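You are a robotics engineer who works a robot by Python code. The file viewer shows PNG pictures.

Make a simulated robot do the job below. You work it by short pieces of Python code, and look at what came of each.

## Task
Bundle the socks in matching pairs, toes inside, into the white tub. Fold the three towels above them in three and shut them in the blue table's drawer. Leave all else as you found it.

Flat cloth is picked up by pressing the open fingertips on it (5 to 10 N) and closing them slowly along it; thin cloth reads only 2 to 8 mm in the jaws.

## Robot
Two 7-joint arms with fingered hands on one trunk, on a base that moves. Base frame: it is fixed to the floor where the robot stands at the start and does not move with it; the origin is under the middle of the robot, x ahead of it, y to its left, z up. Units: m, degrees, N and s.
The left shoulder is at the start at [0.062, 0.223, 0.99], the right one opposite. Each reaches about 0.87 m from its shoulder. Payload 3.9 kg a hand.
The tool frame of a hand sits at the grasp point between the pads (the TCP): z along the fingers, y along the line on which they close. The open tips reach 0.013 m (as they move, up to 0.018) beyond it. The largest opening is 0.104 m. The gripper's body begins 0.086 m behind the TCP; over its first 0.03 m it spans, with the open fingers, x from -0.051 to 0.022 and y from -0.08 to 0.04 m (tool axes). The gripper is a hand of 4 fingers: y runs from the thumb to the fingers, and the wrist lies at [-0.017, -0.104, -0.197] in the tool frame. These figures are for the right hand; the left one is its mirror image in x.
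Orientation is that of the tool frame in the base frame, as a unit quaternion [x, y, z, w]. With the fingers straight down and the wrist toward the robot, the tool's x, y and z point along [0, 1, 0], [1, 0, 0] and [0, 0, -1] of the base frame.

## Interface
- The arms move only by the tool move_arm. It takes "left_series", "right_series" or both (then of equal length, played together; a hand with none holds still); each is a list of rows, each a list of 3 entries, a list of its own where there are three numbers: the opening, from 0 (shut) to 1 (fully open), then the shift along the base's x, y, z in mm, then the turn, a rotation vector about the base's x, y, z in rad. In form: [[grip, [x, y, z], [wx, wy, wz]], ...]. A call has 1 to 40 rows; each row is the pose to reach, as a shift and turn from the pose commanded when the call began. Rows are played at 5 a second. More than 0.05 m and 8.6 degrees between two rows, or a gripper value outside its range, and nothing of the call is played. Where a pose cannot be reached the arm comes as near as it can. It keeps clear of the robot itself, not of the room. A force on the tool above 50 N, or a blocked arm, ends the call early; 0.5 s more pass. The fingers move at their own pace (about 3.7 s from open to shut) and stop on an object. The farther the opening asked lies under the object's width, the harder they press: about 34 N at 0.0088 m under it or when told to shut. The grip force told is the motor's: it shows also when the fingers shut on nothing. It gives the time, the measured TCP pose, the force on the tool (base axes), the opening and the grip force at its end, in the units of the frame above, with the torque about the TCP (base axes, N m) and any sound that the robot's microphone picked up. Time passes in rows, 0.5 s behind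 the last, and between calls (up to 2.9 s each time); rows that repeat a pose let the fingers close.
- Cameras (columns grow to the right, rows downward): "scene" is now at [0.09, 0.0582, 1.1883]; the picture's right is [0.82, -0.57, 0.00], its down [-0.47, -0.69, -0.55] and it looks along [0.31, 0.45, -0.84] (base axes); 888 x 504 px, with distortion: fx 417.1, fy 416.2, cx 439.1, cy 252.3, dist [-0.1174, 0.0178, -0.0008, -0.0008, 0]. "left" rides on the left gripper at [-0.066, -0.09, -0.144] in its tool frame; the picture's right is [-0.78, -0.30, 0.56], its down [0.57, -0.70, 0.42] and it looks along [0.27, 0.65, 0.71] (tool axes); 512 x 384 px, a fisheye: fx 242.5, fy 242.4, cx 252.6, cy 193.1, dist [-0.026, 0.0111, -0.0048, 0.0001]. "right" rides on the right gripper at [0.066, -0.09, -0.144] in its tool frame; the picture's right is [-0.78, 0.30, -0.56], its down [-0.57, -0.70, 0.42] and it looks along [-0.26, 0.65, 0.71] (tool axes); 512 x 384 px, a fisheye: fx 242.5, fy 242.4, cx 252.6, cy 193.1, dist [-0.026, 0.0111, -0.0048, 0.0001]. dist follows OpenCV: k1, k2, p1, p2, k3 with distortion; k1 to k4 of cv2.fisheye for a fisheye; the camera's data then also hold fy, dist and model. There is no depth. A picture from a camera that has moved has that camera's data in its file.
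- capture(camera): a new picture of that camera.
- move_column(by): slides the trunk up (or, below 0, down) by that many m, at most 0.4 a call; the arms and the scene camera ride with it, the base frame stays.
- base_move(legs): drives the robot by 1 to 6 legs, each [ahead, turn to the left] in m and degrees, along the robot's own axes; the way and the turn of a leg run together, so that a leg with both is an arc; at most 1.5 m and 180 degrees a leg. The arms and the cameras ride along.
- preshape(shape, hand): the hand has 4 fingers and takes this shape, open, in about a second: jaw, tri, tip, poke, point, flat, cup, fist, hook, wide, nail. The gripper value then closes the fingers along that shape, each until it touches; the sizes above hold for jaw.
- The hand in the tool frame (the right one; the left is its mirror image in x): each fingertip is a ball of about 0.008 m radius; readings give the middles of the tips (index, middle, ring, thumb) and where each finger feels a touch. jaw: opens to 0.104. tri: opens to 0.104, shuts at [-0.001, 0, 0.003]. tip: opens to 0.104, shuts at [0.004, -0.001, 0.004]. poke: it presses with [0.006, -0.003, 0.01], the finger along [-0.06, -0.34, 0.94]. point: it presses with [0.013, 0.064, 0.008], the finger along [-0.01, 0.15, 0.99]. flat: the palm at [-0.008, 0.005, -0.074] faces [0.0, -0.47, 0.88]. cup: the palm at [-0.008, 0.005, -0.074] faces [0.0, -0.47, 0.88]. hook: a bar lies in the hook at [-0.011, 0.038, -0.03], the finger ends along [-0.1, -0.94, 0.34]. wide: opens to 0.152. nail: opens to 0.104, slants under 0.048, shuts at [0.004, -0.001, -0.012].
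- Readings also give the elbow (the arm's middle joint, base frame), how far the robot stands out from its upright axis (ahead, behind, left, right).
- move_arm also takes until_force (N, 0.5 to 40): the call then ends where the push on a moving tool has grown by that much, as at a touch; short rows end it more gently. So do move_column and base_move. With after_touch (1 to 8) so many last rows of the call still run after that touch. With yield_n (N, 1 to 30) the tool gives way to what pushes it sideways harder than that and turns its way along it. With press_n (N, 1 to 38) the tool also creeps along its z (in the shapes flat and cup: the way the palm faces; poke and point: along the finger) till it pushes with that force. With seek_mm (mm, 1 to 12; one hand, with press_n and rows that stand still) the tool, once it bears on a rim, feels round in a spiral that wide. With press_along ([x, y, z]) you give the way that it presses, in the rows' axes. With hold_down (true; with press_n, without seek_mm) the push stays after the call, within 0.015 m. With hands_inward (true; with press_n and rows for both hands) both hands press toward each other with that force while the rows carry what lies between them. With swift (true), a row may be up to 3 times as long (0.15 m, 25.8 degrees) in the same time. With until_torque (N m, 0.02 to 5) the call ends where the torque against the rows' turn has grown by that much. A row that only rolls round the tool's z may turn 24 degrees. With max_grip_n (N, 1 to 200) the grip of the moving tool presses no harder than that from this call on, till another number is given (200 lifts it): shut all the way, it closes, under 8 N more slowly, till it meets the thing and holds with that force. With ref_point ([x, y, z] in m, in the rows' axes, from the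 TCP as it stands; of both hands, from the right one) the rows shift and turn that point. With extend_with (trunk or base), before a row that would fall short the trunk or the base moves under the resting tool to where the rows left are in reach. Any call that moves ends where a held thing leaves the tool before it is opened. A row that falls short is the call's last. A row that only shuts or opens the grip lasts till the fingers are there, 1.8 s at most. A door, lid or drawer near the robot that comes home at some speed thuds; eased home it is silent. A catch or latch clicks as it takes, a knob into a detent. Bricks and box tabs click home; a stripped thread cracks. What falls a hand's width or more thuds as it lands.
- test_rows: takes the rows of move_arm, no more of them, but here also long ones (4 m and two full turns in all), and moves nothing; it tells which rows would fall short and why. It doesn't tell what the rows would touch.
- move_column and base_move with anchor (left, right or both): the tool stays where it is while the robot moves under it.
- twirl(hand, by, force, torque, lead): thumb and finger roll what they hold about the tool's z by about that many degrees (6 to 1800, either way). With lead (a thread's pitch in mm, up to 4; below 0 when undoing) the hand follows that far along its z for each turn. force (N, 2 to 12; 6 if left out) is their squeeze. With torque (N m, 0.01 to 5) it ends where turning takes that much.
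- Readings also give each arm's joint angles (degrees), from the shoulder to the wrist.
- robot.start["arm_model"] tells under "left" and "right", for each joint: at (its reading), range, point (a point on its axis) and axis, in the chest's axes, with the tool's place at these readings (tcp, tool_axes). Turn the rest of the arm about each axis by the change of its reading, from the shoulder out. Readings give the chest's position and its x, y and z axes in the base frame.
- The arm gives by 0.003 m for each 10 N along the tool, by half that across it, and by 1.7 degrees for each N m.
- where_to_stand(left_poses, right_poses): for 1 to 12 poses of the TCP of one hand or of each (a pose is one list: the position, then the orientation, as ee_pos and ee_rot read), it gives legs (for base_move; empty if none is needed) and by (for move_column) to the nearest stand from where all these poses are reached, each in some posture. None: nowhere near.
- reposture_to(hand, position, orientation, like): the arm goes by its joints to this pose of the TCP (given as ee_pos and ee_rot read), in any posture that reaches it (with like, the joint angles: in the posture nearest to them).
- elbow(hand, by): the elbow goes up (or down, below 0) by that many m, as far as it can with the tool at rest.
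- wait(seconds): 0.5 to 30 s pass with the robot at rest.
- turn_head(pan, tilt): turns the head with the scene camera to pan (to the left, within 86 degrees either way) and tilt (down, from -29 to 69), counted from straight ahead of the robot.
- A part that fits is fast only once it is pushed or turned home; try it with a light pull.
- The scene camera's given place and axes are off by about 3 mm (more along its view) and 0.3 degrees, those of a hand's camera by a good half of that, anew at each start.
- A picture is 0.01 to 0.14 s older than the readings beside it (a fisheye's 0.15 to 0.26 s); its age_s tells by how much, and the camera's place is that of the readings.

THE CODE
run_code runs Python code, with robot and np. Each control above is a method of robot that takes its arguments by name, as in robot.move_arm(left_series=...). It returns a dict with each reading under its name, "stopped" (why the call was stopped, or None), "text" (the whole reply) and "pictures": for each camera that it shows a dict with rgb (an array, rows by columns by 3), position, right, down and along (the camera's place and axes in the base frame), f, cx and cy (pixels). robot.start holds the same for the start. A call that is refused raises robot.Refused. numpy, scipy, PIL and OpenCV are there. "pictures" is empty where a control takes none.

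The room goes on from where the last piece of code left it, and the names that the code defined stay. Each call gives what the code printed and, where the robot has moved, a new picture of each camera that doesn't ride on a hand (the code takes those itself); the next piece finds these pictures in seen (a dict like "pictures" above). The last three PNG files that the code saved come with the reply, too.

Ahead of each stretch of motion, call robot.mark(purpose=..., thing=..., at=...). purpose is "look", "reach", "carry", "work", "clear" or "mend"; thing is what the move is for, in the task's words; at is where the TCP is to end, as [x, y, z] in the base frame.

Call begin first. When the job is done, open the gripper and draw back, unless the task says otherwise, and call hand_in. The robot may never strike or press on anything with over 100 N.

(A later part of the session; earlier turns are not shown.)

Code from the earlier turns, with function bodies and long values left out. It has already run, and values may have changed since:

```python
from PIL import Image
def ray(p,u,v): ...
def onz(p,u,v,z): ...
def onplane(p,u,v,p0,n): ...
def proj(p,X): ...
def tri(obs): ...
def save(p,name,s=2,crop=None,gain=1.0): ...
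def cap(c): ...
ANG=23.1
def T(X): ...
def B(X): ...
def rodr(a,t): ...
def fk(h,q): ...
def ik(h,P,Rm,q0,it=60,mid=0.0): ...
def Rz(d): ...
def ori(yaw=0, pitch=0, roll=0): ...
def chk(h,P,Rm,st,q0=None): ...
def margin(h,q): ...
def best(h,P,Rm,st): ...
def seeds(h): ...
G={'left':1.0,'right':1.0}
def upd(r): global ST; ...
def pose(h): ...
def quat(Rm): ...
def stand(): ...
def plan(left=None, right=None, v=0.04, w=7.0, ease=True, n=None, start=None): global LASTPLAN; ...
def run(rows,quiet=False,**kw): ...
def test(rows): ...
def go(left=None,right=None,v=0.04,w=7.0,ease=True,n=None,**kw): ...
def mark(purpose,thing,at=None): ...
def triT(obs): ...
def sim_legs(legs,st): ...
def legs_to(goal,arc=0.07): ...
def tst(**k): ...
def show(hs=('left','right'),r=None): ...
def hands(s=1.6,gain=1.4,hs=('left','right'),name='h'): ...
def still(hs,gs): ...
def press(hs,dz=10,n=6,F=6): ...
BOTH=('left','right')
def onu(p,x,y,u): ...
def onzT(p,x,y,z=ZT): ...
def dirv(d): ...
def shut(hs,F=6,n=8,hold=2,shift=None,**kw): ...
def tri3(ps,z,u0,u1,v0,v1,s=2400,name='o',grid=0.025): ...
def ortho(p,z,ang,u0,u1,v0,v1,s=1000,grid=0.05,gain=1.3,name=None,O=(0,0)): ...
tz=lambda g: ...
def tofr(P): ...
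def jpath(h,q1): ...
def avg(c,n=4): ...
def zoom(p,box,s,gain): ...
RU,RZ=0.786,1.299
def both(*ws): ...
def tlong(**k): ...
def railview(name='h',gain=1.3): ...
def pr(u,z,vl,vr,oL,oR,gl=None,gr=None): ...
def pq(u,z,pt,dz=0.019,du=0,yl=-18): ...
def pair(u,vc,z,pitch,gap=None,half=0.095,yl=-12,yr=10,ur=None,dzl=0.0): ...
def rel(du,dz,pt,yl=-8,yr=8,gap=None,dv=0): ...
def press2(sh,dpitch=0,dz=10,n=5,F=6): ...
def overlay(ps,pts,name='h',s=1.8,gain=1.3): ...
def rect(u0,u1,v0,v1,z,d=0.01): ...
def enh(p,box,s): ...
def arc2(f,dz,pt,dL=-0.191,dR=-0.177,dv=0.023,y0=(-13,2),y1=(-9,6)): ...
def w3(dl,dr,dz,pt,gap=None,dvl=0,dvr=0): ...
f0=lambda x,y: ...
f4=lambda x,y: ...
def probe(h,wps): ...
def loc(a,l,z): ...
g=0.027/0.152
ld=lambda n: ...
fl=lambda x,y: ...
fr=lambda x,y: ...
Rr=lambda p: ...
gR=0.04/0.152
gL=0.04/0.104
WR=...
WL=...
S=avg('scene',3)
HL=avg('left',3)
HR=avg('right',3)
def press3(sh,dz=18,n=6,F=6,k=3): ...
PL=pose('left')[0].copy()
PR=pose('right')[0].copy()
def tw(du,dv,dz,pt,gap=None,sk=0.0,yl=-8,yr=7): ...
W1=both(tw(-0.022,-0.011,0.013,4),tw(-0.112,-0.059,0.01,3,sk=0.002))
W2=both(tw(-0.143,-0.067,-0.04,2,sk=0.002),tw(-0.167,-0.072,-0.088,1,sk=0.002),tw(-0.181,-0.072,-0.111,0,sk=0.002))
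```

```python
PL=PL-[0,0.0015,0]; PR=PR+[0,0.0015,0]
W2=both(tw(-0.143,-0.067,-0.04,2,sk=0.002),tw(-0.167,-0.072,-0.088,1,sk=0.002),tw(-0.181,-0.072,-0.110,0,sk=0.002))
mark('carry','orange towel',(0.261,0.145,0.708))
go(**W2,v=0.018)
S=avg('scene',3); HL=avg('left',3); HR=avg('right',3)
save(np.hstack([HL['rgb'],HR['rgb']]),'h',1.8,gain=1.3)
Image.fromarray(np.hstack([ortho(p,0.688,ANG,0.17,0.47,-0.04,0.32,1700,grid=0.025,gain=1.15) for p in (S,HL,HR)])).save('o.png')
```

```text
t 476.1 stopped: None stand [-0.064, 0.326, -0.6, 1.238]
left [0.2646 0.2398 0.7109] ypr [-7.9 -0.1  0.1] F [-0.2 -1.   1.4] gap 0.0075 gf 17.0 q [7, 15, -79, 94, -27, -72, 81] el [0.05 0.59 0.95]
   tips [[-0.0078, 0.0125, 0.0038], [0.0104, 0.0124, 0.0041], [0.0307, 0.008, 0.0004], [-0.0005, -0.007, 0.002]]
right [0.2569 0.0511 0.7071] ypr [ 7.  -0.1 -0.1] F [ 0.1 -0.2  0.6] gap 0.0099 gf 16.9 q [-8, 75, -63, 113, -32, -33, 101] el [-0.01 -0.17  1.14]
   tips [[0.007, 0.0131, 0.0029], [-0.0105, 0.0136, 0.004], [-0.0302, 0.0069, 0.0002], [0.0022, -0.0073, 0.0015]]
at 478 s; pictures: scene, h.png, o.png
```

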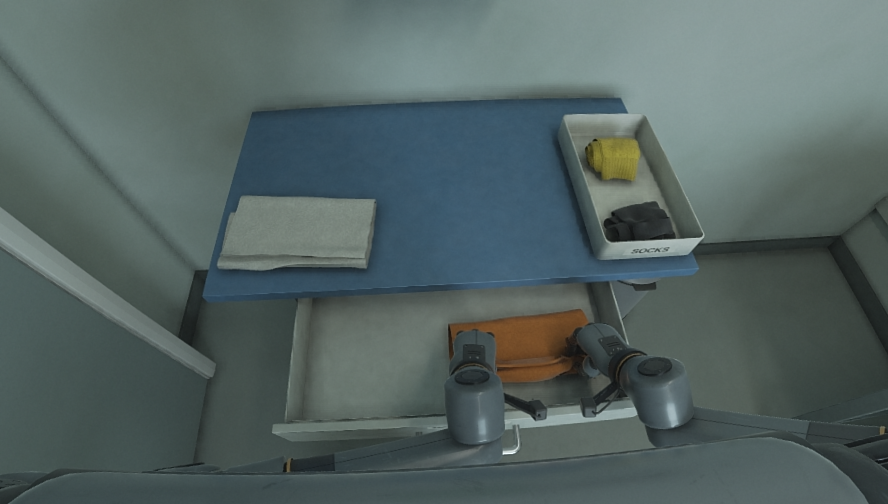

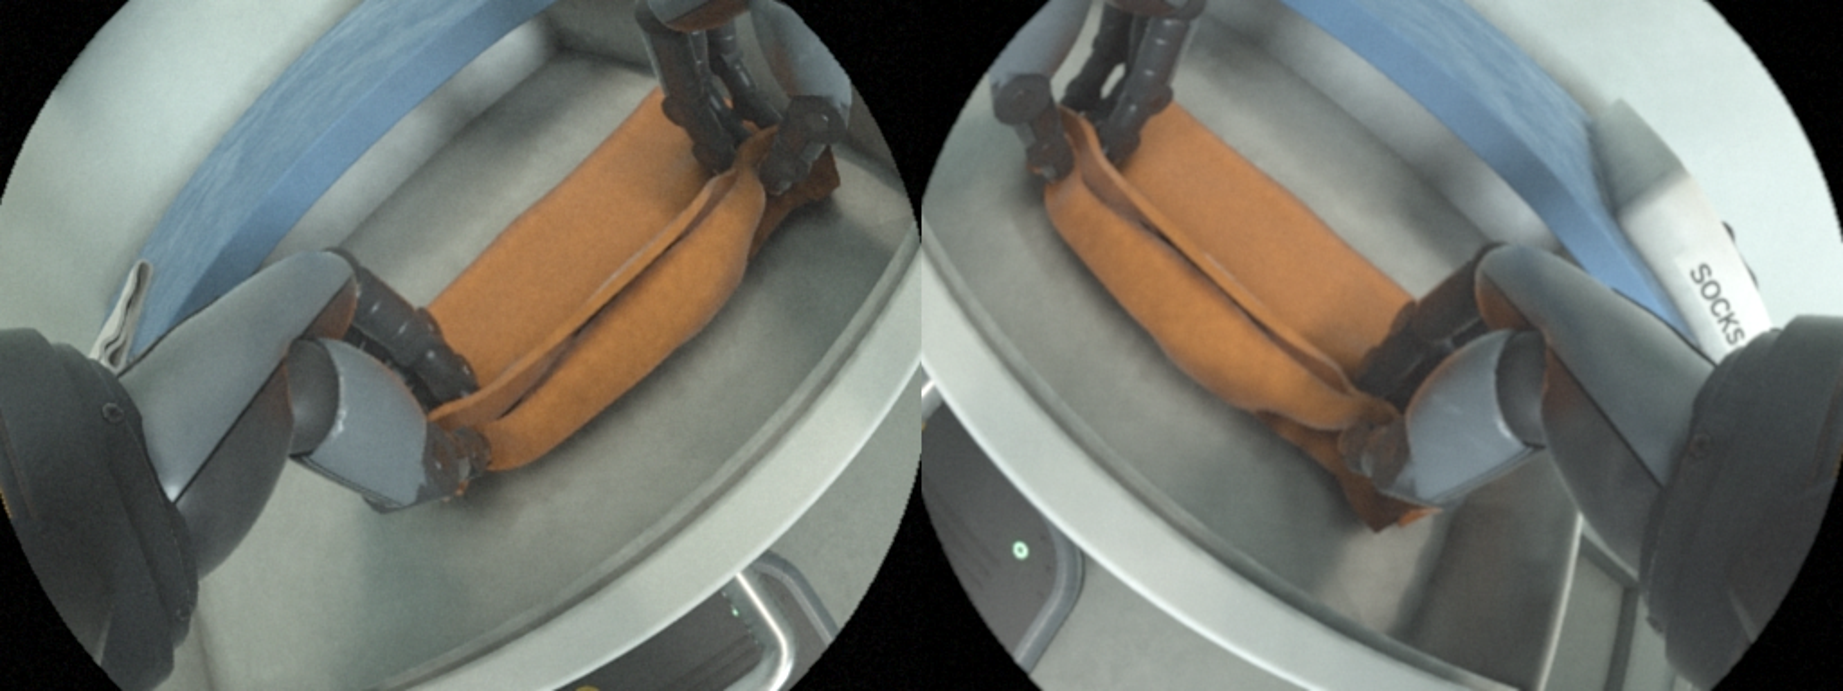

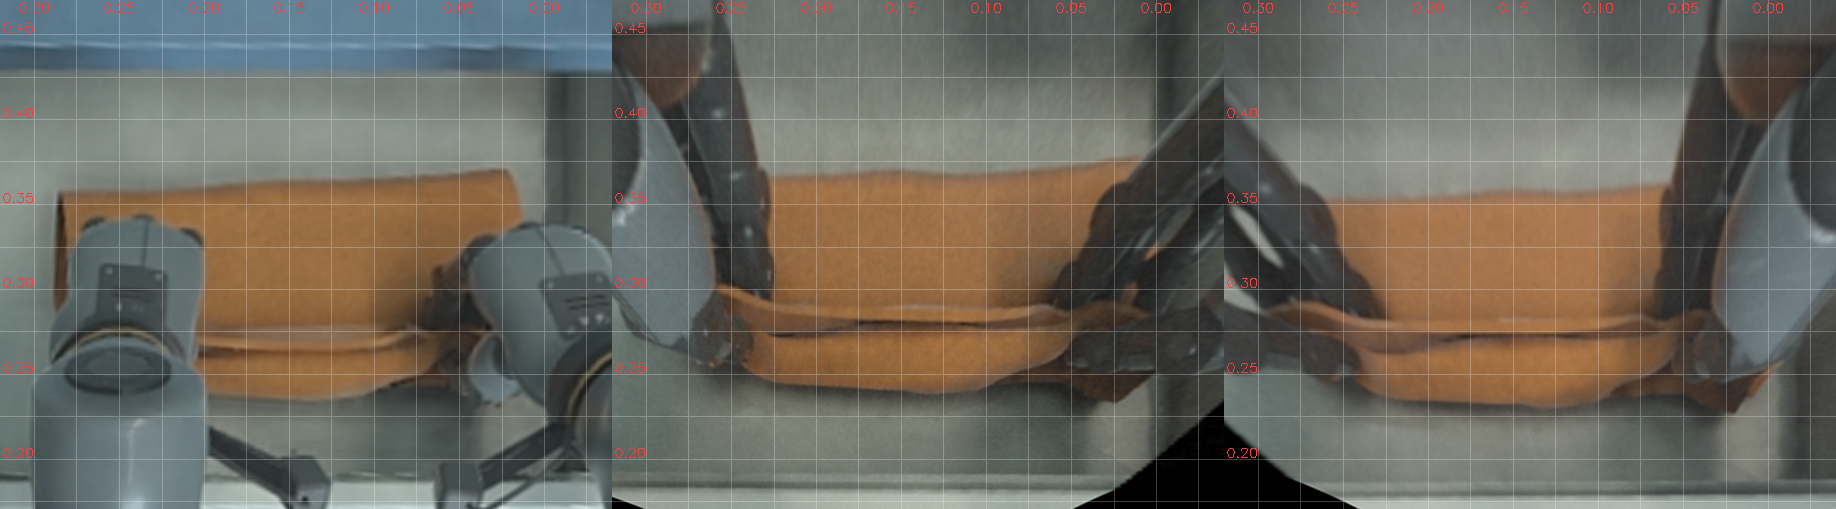

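```python
PL=pose('left')[0].copy(); PR=pose('right')[0].copy()
mark('clear','orange towel',(0.257,0.145,0.712))
go(**both(tw(-0.003,-0.002,0.004,0,gap=0.044)),n=4,ease=False,quiet=True)
a=tw(-0.006,0,0.04,1,gap=0.044); b=tw(0.025,0.075,0.125,3,gap=0.042)
c=(((0.41,0.54,0.872),ori(-10,4),gL),((0.395,0.345,0.868),ori(5,4),gR))
d=(((0.459,0.642,0.842),ori(-11,4),gL),((0.444,0.447,0.838),ori(4,4),gR))
tst(**both(a,b,c,d))
mark('reach','white towel',(0.451,0.545,0.84))
go(**both(a,b,c,d),v=0.035,w=6)
S=avg('scene',4); HL=avg('left',3); HR=avg('right',3)
save(np.hstack([HL['rgb'],HR['rgb']]),'h',1.8,gain=1.3)
Image.fromarray(np.hstack([ortho(p,0.805,ANG,0.36,0.63,0.37,0.73,1700,grid=0.025,gain=1.15) for p in (HL,HR)]+[ortho(S,0.688,ANG,0.17,0.44,-0.04,0.32,1700,grid=0.025,gain=1.3)[:459]])).save('o.png')
```

```text
14 ['every row is in reach']
t 483.8 stopped: None stand [-0.064, 0.326, -0.6, 1.238]
left [0.4595 0.6419 0.8425] ypr [-10.9   4.2  -0.3] F [-0.1 -0.3  0. ] gap 0.0406 gf 0.0 q [3, 74, -37, 115, 27, -34, 49] el [0.04 0.82 1.14]
   tips [[-0.0086, 0.0283, 0.0043], [0.0111, 0.0282, 0.0046], [0.0324, 0.0287, 0.0009], [0.0007, -0.0289, 0.0032]]
right [0.4438 0.4474 0.8379] ypr [3.8 3.9 0.1] F [-0.1 -0.4  0. ] gap 0.0411 gf 0.1 q [40, 10, -73, 89, 0, -80, 81] el [0.2  0.1  1.02]
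   tips [[0.0092, 0.0277, 0.0041], [-0.0109, 0.0276, 0.005], [-0.0321, 0.0278, -0.0004], [-0.0001, -0.0288, 0.003]]
at 484 s; pictures: scene, h.png, o.png
```

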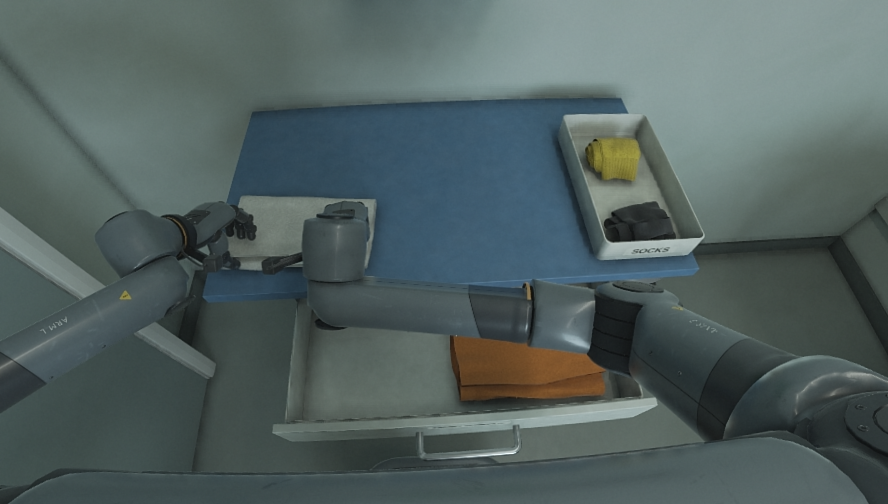

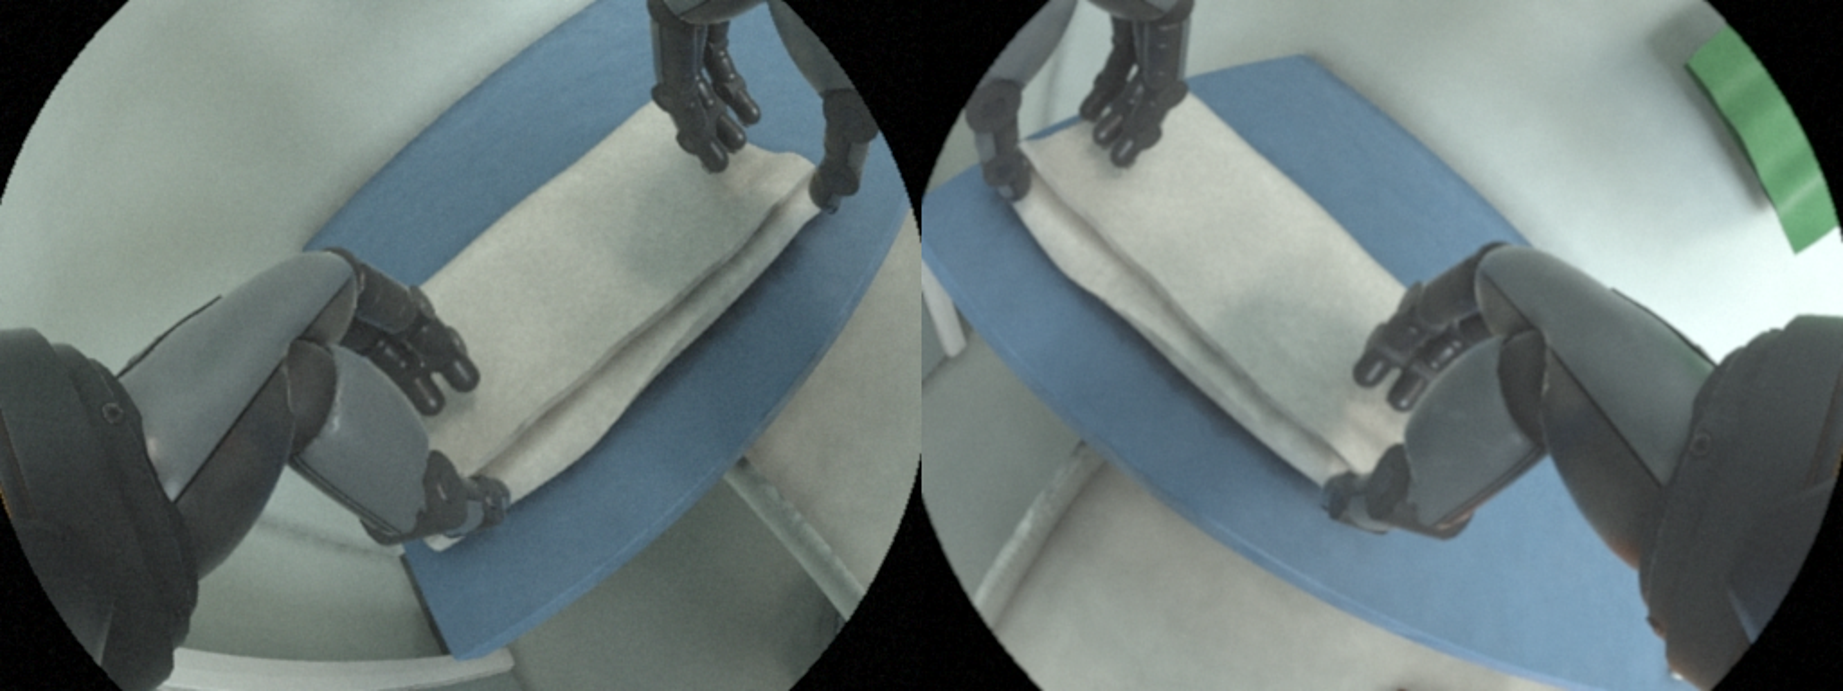

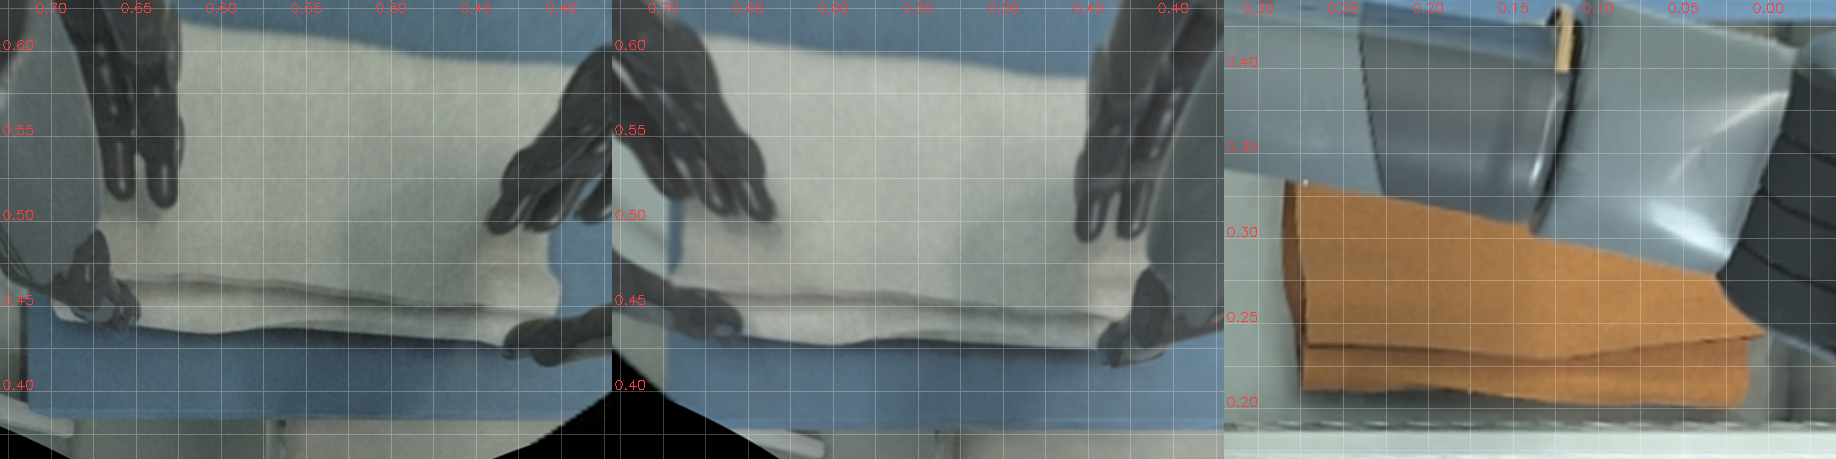

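```python
mark('work','white towel',(0.455,0.545,0.817))
press3({'left':[0.001,0,0],'right':[0.002,0,0]},dz=19)
shut(BOTH,6,n=7,shift=[0.003,0,0],max_grip_n=17)
hands(1.8,1.3);
```

```text
t 485.5 stopped: None stand [-0.064, 0.326, -0.6, 1.238]
left [0.4605 0.6421 0.8198] ypr [-11.    4.9  -0. ] F [-0.5  1.1  7.4] gap 0.0393 gf 0.0 q [2, 70, -38, 111, 24, -33, 48] el [0.04 0.81 1.12]
   tips [[-0.0086, 0.027, 0.004], [0.0109, 0.0271, 0.0041], [0.0315, 0.0278, 0.0], [0.0007, -0.0289, 0.0032]]
right [0.445  0.4474 0.8146] ypr [3.8 4.7 0. ] F [ 0.1 -1.1  6.3] gap 0.0411 gf 0.1 q [38, 10, -75, 85, -2, -76, 82] el [0.2  0.1  1.02]
   tips [[0.0092, 0.0277, 0.0041], [-0.0109, 0.0276, 0.005], [-0.0321, 0.0278, -0.0004], [-0.0001, -0.0288, 0.003]]
  | left_mean force: [-0.56, 0.78, 6.96]
  | right_mean force: [0.69, -0.82, 6.31]
t 488.2 stopped: None stand [-0.064, 0.326, -0.6, 1.238]
left [0.4637 0.6399 0.821 ] ypr [-11.    4.7  -0.3] F [ 1.1 -2.5  6.8] gap 0.0114 gf 16.6 q [3, 70, -38, 111, 24, -33, 48] el [0.05 0.81 1.12]
   tips [[-0.0083, 0.0116, 0.003], [0.0112, 0.0126, 0.0033], [0.0302, 0.0086, -0.0005], [-0.0004, -0.0088, 0.0006]]
right [0.4484 0.4478 0.8153] ypr [4.  4.7 0.3] F [0.4 1.6 6.1] gap 0.0166 gf 17.0 q [39, 10, -74, 85, -2, -76, 82] el [0.2  0.1  1.02]
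   tips [[0.0082, 0.0142, 0.0025], [-0.011, 0.0161, 0.0032], [-0.0298, 0.0107, 0.0005], [0.0025, -0.0063, 0.0001]]
  | left_mean force: [2.25, -1.94, 6.95]
  | right_mean force: [-0.53, 1.52, 6.53]
at 488 s; pictures: scene, h.png
```

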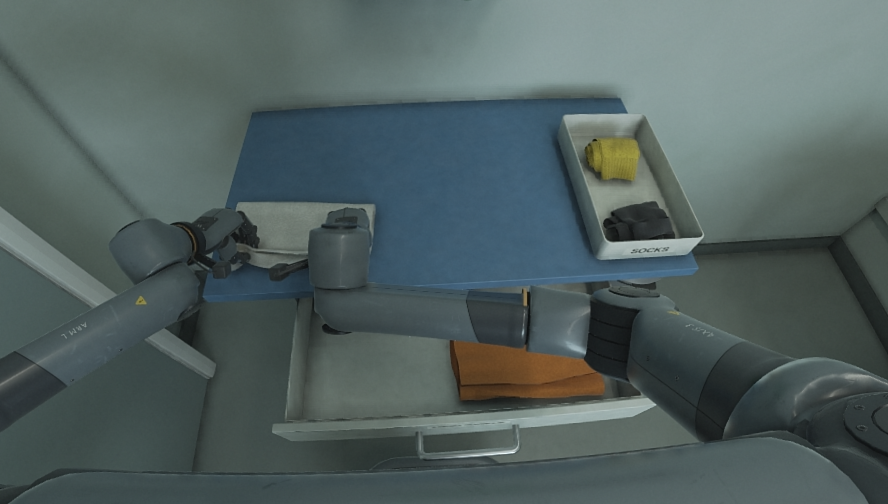

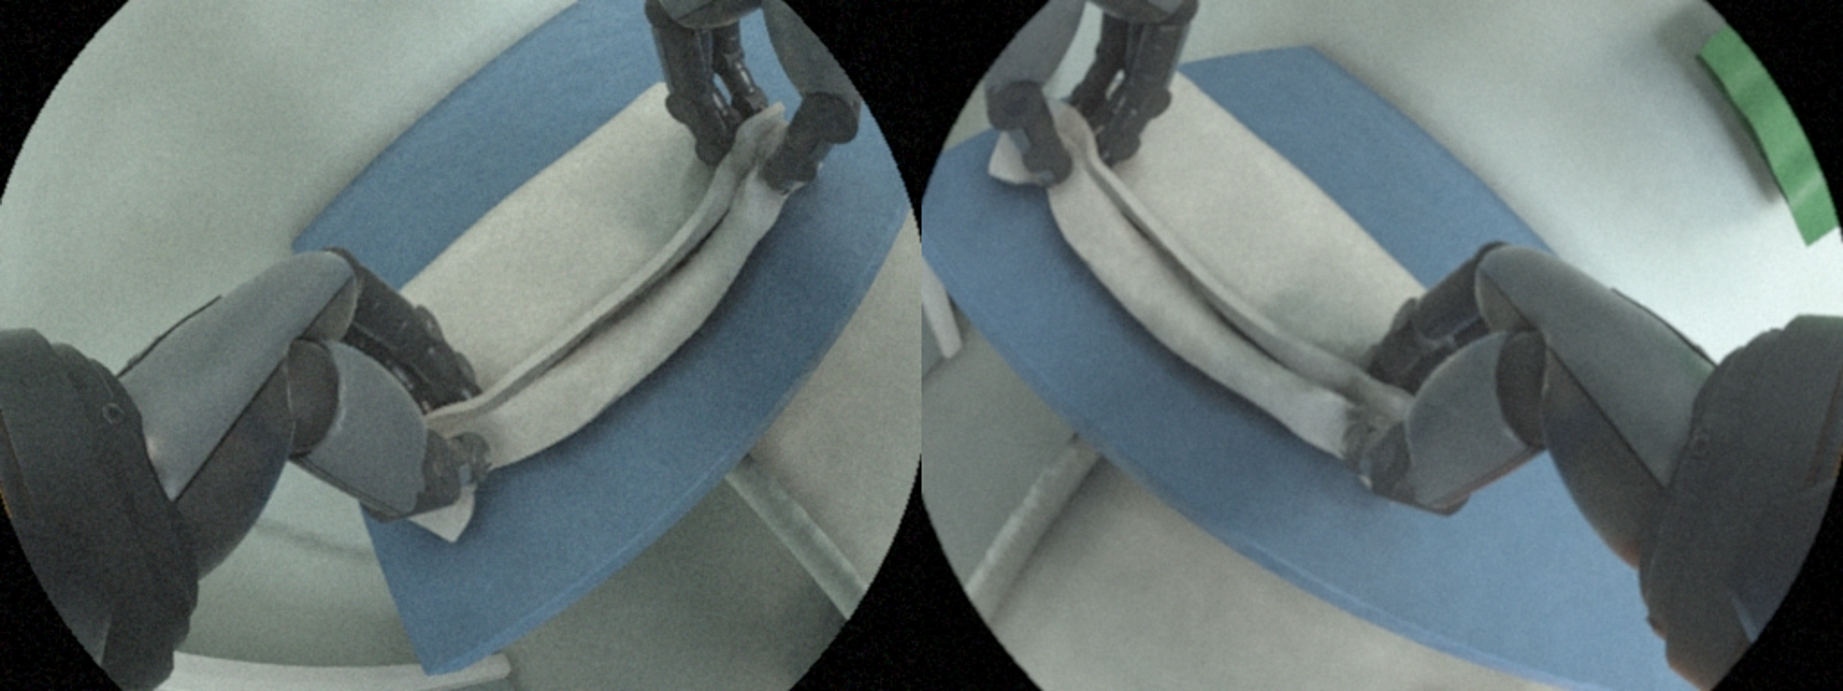

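```python
PL=pose('left')[0].copy(); PR=pose('right')[0].copy()
W1=both(tw(-0.015,-0.035,0.012,4,yl=-11,yr=4),tw(-0.055,-0.122,0.012,4,sk=0.002,yl=-9,yr=6),tw(-0.125,-0.154,0.01,3,sk=0.004))
W2=both(tw(-0.155,-0.152,-0.04,2,sk=0.004),tw(-0.18,-0.15,-0.088,1,sk=0.004),tw(-0.193,-0.149,-0.109,0,sk=0.004))
tlong(left=W1['left']+W2['left'],right=W1['right']+W2['right'])
mark('carry','white towel',(0.331,0.39,0.828))
go(**W1,v=0.02)
S=avg('scene',3); HL=avg('left',3); HR=avg('right',3)
save(np.hstack([HL['rgb'],HR['rgb']]),'h',1.8,gain=1.3)
Image.fromarray(np.hstack([ortho(p,0.803,ANG,0.27,0.52,0.23,0.59,1700,grid=0.025,gain=1.15) for p in (S,HL,HR)])).save('o.png')
```

```text
['every row is in reach']
t 491.3 stopped: None stand [-0.064, 0.326, -0.6, 1.239]
left [0.3341 0.4879 0.8265] ypr [-8.   2.4 -0.1] F [ 0.3 -2.9 -0.3] gap 0.0042 gf 16.8 q [-8, 56, -47, 132, -7, -60, 63] el [-0.01  0.78  1.06]
   tips [[-0.0079, 0.011, 0.0042], [0.0114, 0.0111, 0.0043], [0.0303, 0.0053, -0.0004], [-0.0003, -0.0089, 0.0017]]
right [0.3275 0.2932 0.8212] ypr [ 6.9  2.6 -0.4] F [ 0.1  2.2 -0.1] gap 0.0096 gf 16.9 q [19, 42, -76, 124, -11, -78, 80] el [ 0.1  -0.06  1.02]
   tips [[0.0078, 0.014, 0.004], [-0.0116, 0.0155, 0.0044], [-0.0301, 0.0082, 0.0008], [0.0023, -0.0058, 0.0005]]
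at 491 s; pictures: scene, h.png, o.png
```

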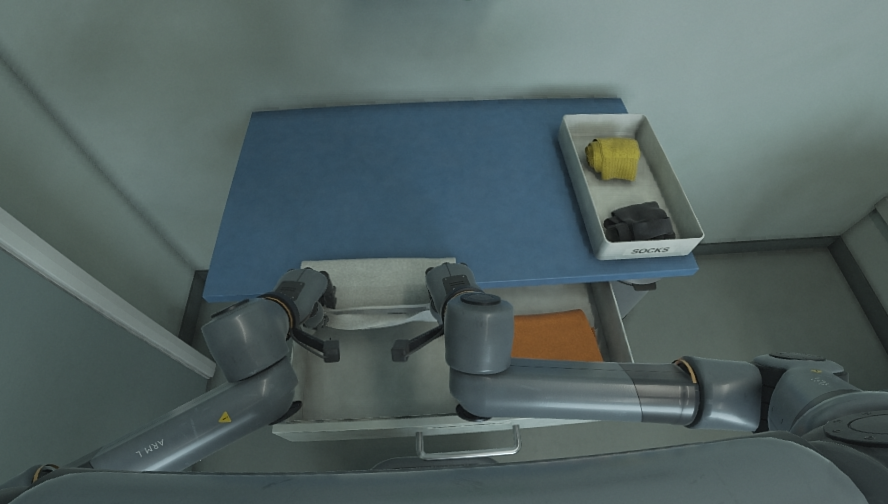

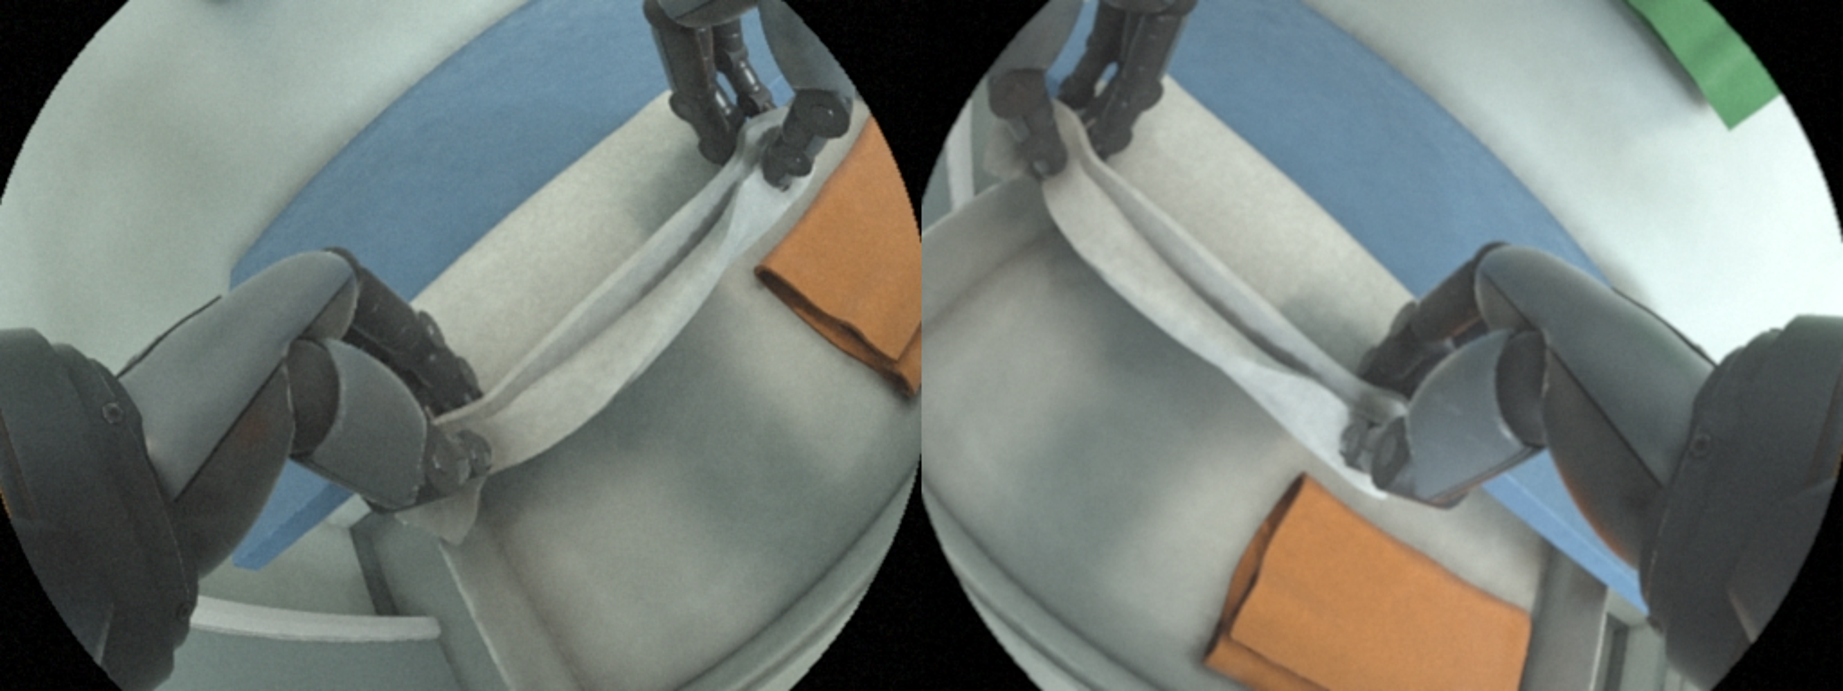

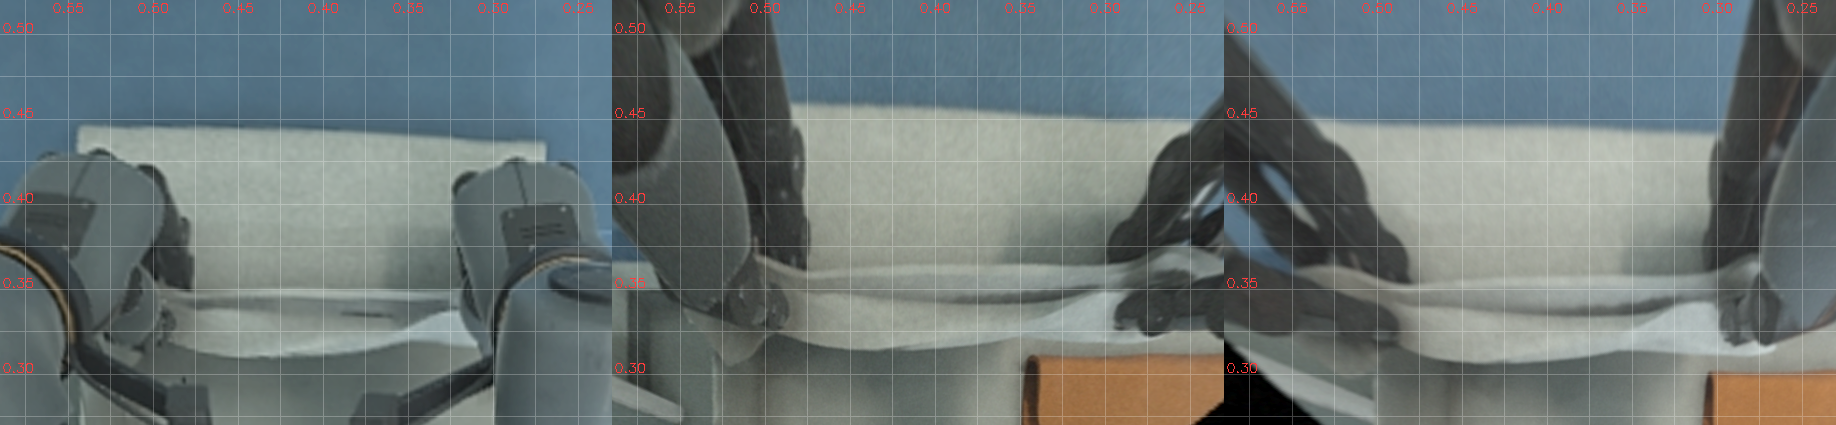

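```python
PL=PL-[0,0.002,0]; PR=PR+[0,0.001,0.004]
W2=both(tw(-0.155,-0.156,-0.04,2,sk=0.004),tw(-0.18,-0.155,-0.088,1,sk=0.004),tw(-0.193,-0.153,-0.108,0,sk=0.004))
mark('carry','white towel',(0.263,0.39,0.712))
go(**W2,v=0.018)
S=avg('scene',3); HL=avg('left',3); HR=avg('right',3)
save(np.hstack([HL['rgb'],HR['rgb']]),'h',1.8,gain=1.3)
Image.fromarray(np.hstack([ortho(p,0.688,ANG,0.17,0.47,0.22,0.58,1700,grid=0.025,gain=1.15) for p in (S,HL,HR)])).save('o.png')
```

```text
t 493.6 stopped: None stand [-0.064, 0.326, -0.6, 1.238]
left [0.2665 0.4846 0.7137] ypr [-8.3 -0.   0. ] F [-0.1 -0.6  0.9] gap 0.0039 gf 17.0 q [-17, 49, -53, 117, -25, -47, 70] el [-0.05  0.75  1.04]
   tips [[-0.0078, 0.0105, 0.0038], [0.0114, 0.0111, 0.0043], [0.0298, 0.0044, 0.0003], [-0.0003, -0.0089, 0.0017]]
right [0.2593 0.2958 0.7122] ypr [7.2 0.3 0.3] F [-0.2 -0.3  0.3] gap 0.0096 gf 17.7 q [12, 39, -84, 110, -24, -68, 90] el [ 0.06 -0.05  1.  ]
   tips [[0.0081, 0.0129, 0.0036], [-0.0109, 0.0143, 0.0051], [-0.0301, 0.0082, 0.0008], [0.0023, -0.0058, 0.0005]]
at 494 s; pictures: scene, h.png, o.png
```

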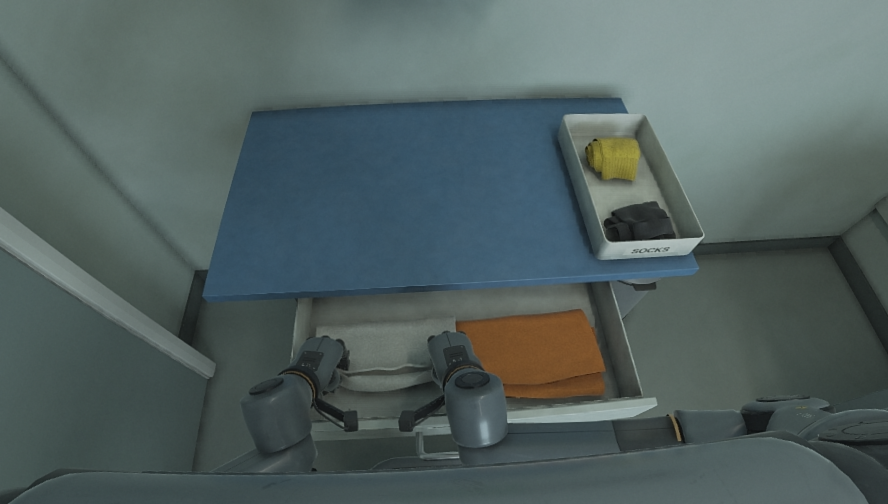

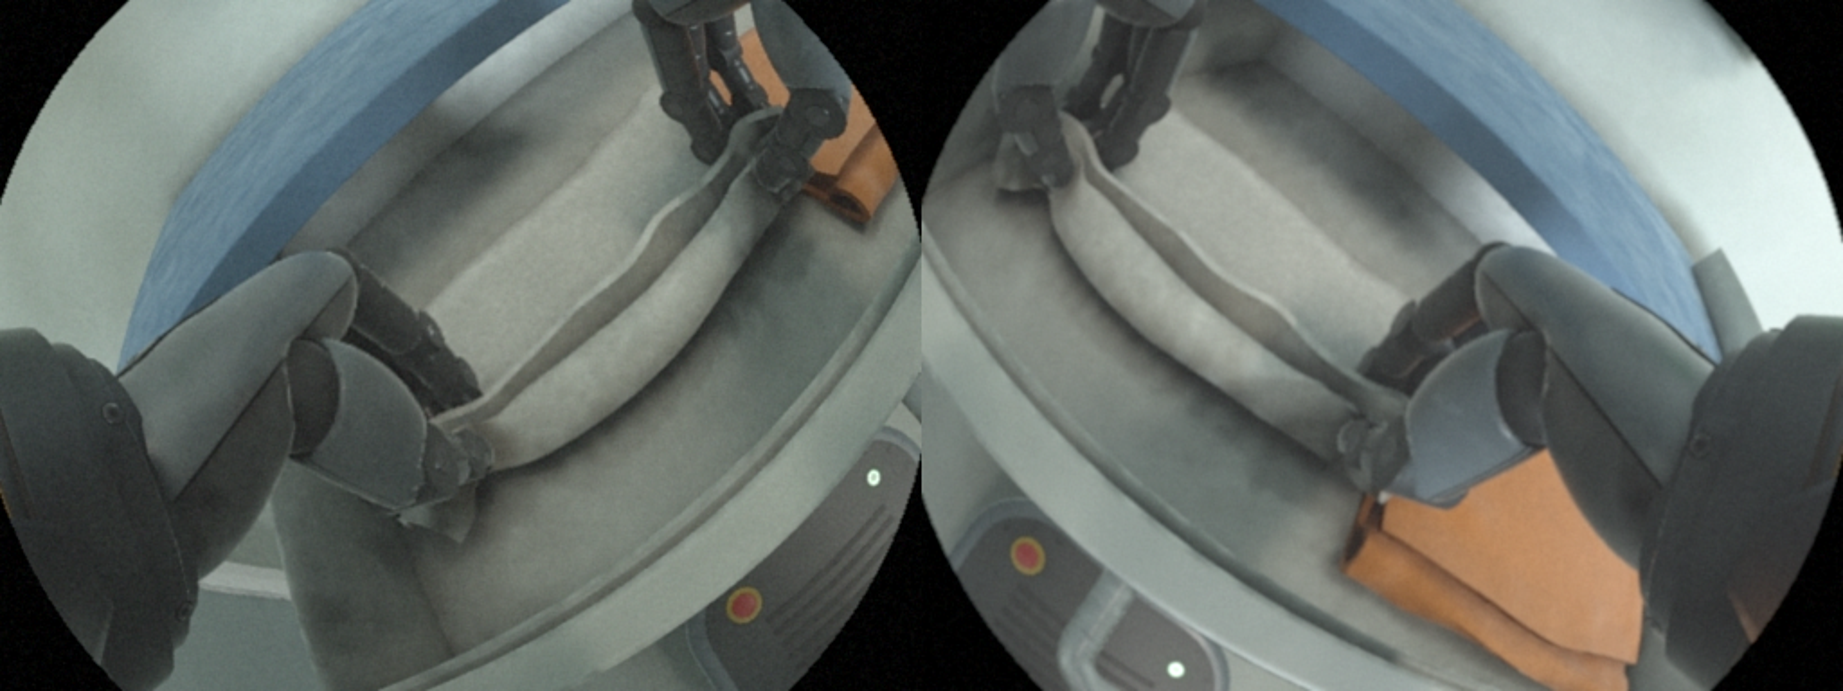

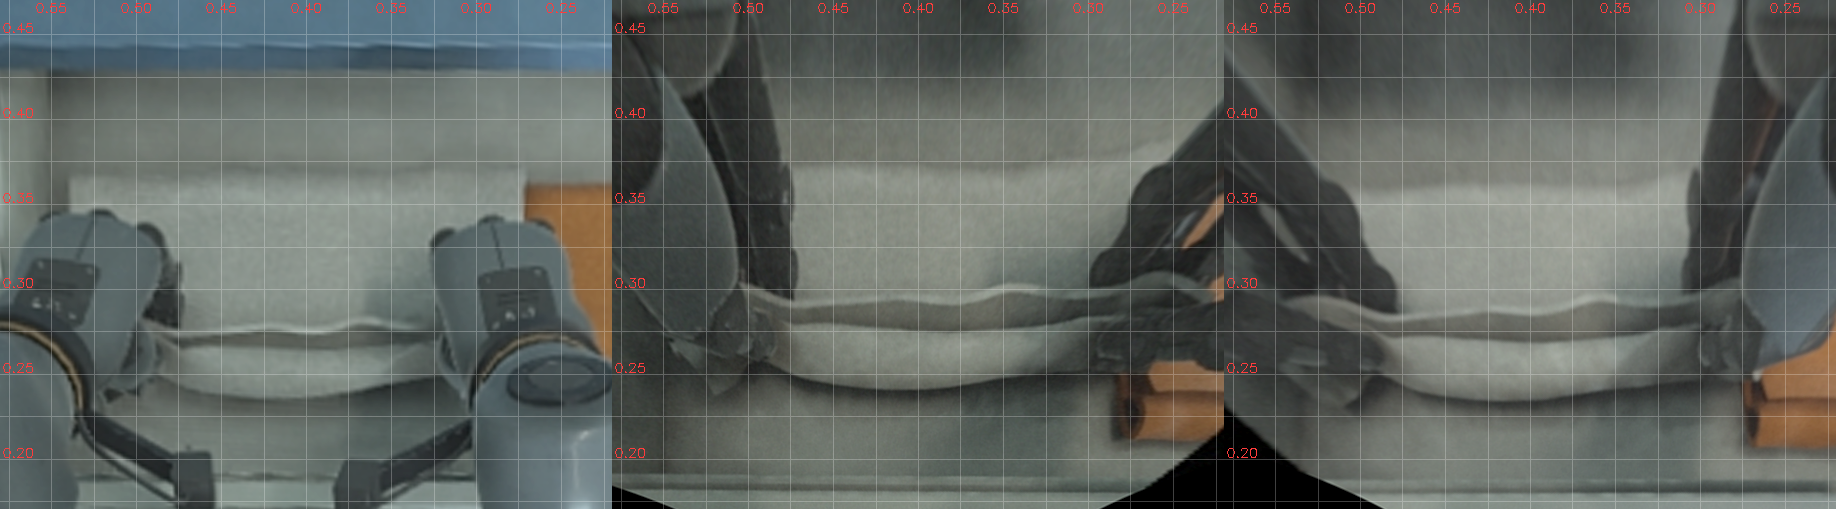

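```python
PL=pose('left')[0].copy(); PR=pose('right')[0].copy()
mark('clear','white towel',(0.258,0.39,0.716))
go(**both(tw(-0.006,0,0.004,0,gap=0.044)),n=4,ease=False,quiet=True)
a=tw(-0.012,0,0.04,1,gap=0.044); b=tw(0.02,-0.01,0.12,5,gap=0.044)
c=pair(0.36,0.34,0.92,15,gap=0.044,half=0.099,yl=-8,yr=7)
tst(**both(a,b,c))
mark('reach','green towel',(0.36,0.34,0.92))
go(**both(a,b,c),v=0.035,w=6)
S=avg('scene',4); HL=avg('left',3); HR=avg('right',3)
save(np.hstack([HL['rgb'],HR['rgb']]),'h',1.8,gain=1.4)
ortho(S,0.69,ANG,0.16,0.44,-0.05,0.59,2200,grid=0.025,gain=1.4,name='o');
```

```text
8 ['every row is in reach']
t 497.5 stopped: None stand [-0.064, 0.326, -0.6, 1.239]
left [0.3606 0.4385 0.9202] ypr [-7.9 15.1  0.4] F [-0.  -0.3 -0.1] gap 0.0424 gf 0.1 q [-4, 48, -48, 139, -19, -68, 62] el [0.01 0.75 1.03]
   tips [[-0.0098, 0.0291, 0.0041], [0.0109, 0.0293, 0.0041], [0.0314, 0.0297, 0.0006], [-0.0006, -0.0312, 0.0027]]
right [0.3601 0.2413 0.9207] ypr [ 7.  14.6 -0.1] F [ 0.  -0.2  0.1] gap 0.0426 gf 0.1 q [18, 56, -68, 138, -15, -75, 80] el [ 0.09 -0.12  1.07]
   tips [[0.0084, 0.0301, 0.0035], [-0.0108, 0.0301, 0.0046], [-0.0315, 0.0289, 0.0014], [0.0006, -0.0307, 0.0031]]
at 498 s; pictures: scene, h.png, o.png
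```

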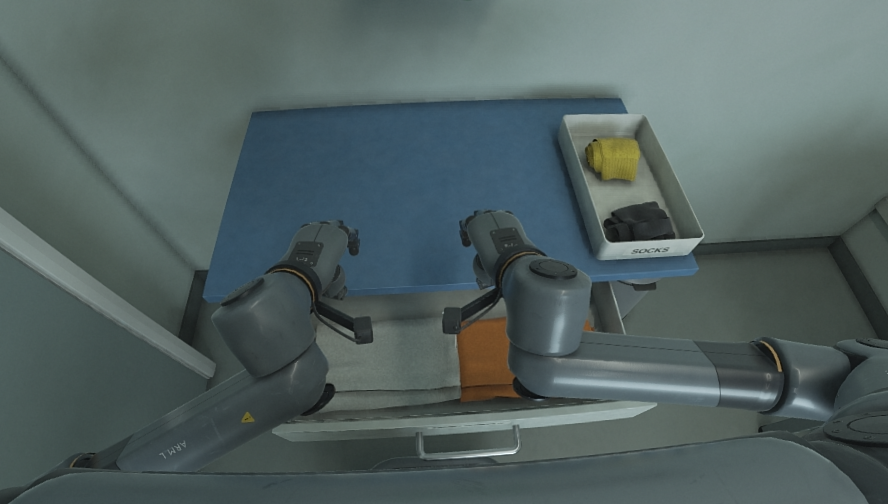

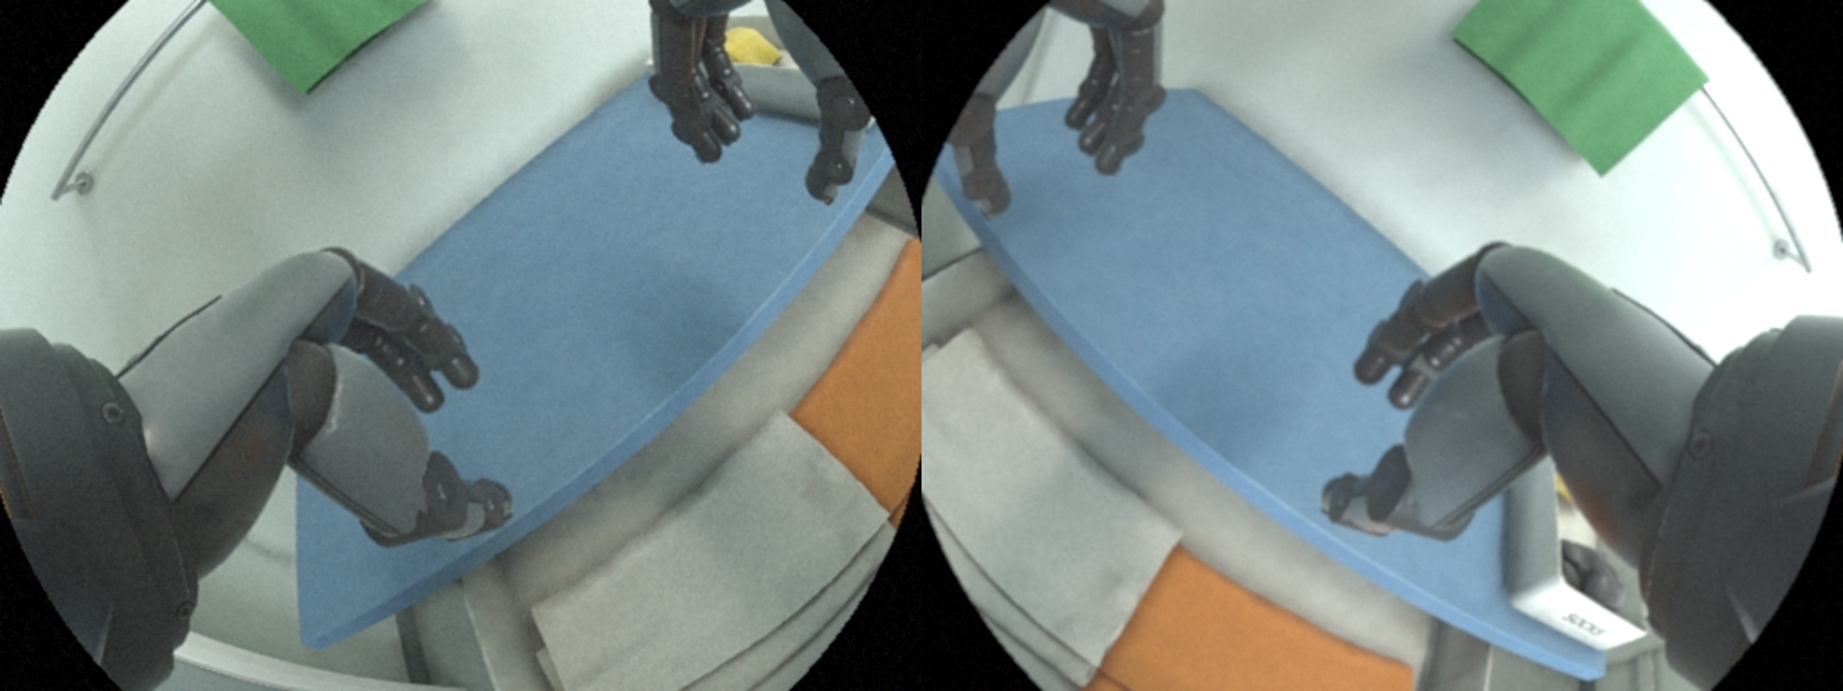

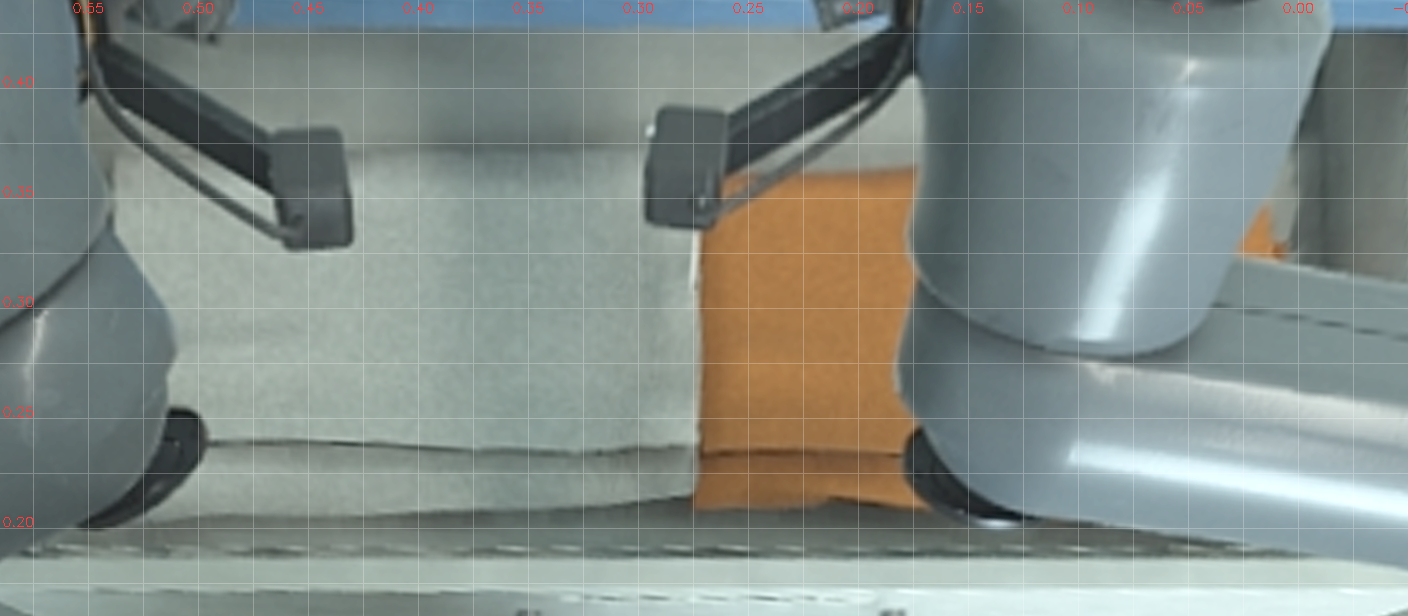

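```python
mark('look','green towel')
upd(robot.turn_head(pan=-4,tilt=40))
S=avg('scene',4)
overlay([S],[[RU,v,RZ] for v in np.arange(-0.2,0.73,0.02)],'s',s=1.8,gain=1.3)
vg=0.266
seq=[pair(0.55,0.29,1.15,55,half=0.099,yl=-4,yr=6),pair(0.745,vg,1.302,85,half=0.099,yl=-2,yr=6),pair(0.787,vg,1.30,85,half=0.099,yl=-2,yr=6),
 pair(0.70,vg,1.35,60,half=0.099,yl=-3,yr=7),pair(0.60,vg,1.385,45,half=0.099,yl=-6,yr=8),pair(0.60,vg,1.20,35,half=0.099,yl=-8,yr=8),pair(0.65,vg,1.05,26,half=0.099,yl=-8,yr=8),pair(0.44,vg,0.826,10,half=0.099,yl=-8,yr=8),
 pair(0.645,vg,0.815,-3,half=0.106,yl=-8,yr=8),pair(0.50,vg,1.02,15,half=0.106,yl=-8,yr=8),pair(0.42,vg,1.24,25,half=0.106,yl=-8,yr=8),pair(0.57,vg,1.07,12,half=0.106,yl=-8,yr=8),pair(0.71,vg,0.92,8,half=0.106,yl=-8,yr=8),
 pair(0.61,vg,0.83,24,half=0.106,yl=-8,yr=8),pair(0.44,vg,0.815,2,half=0.106,yl=-8,yr=8),pair(0.55,vg,0.905,-10,half=0.106,yl=-8,yr=8),pair(0.65,vg,0.835,-20,half=0.106,yl=-8,yr=8)]
tlong(**both(*seq))
```

```text
['right hand would fall short: row 11 (row 11: joint 4, 6 at its end (1 is at the shoulder); short by 0.01 m and 0.0 degrees; another posture of the arm reaches the last pose; with extend_with the robot looks for a place from which the rows are in reach)']
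at 499 s; pictures: scene, s.png
```

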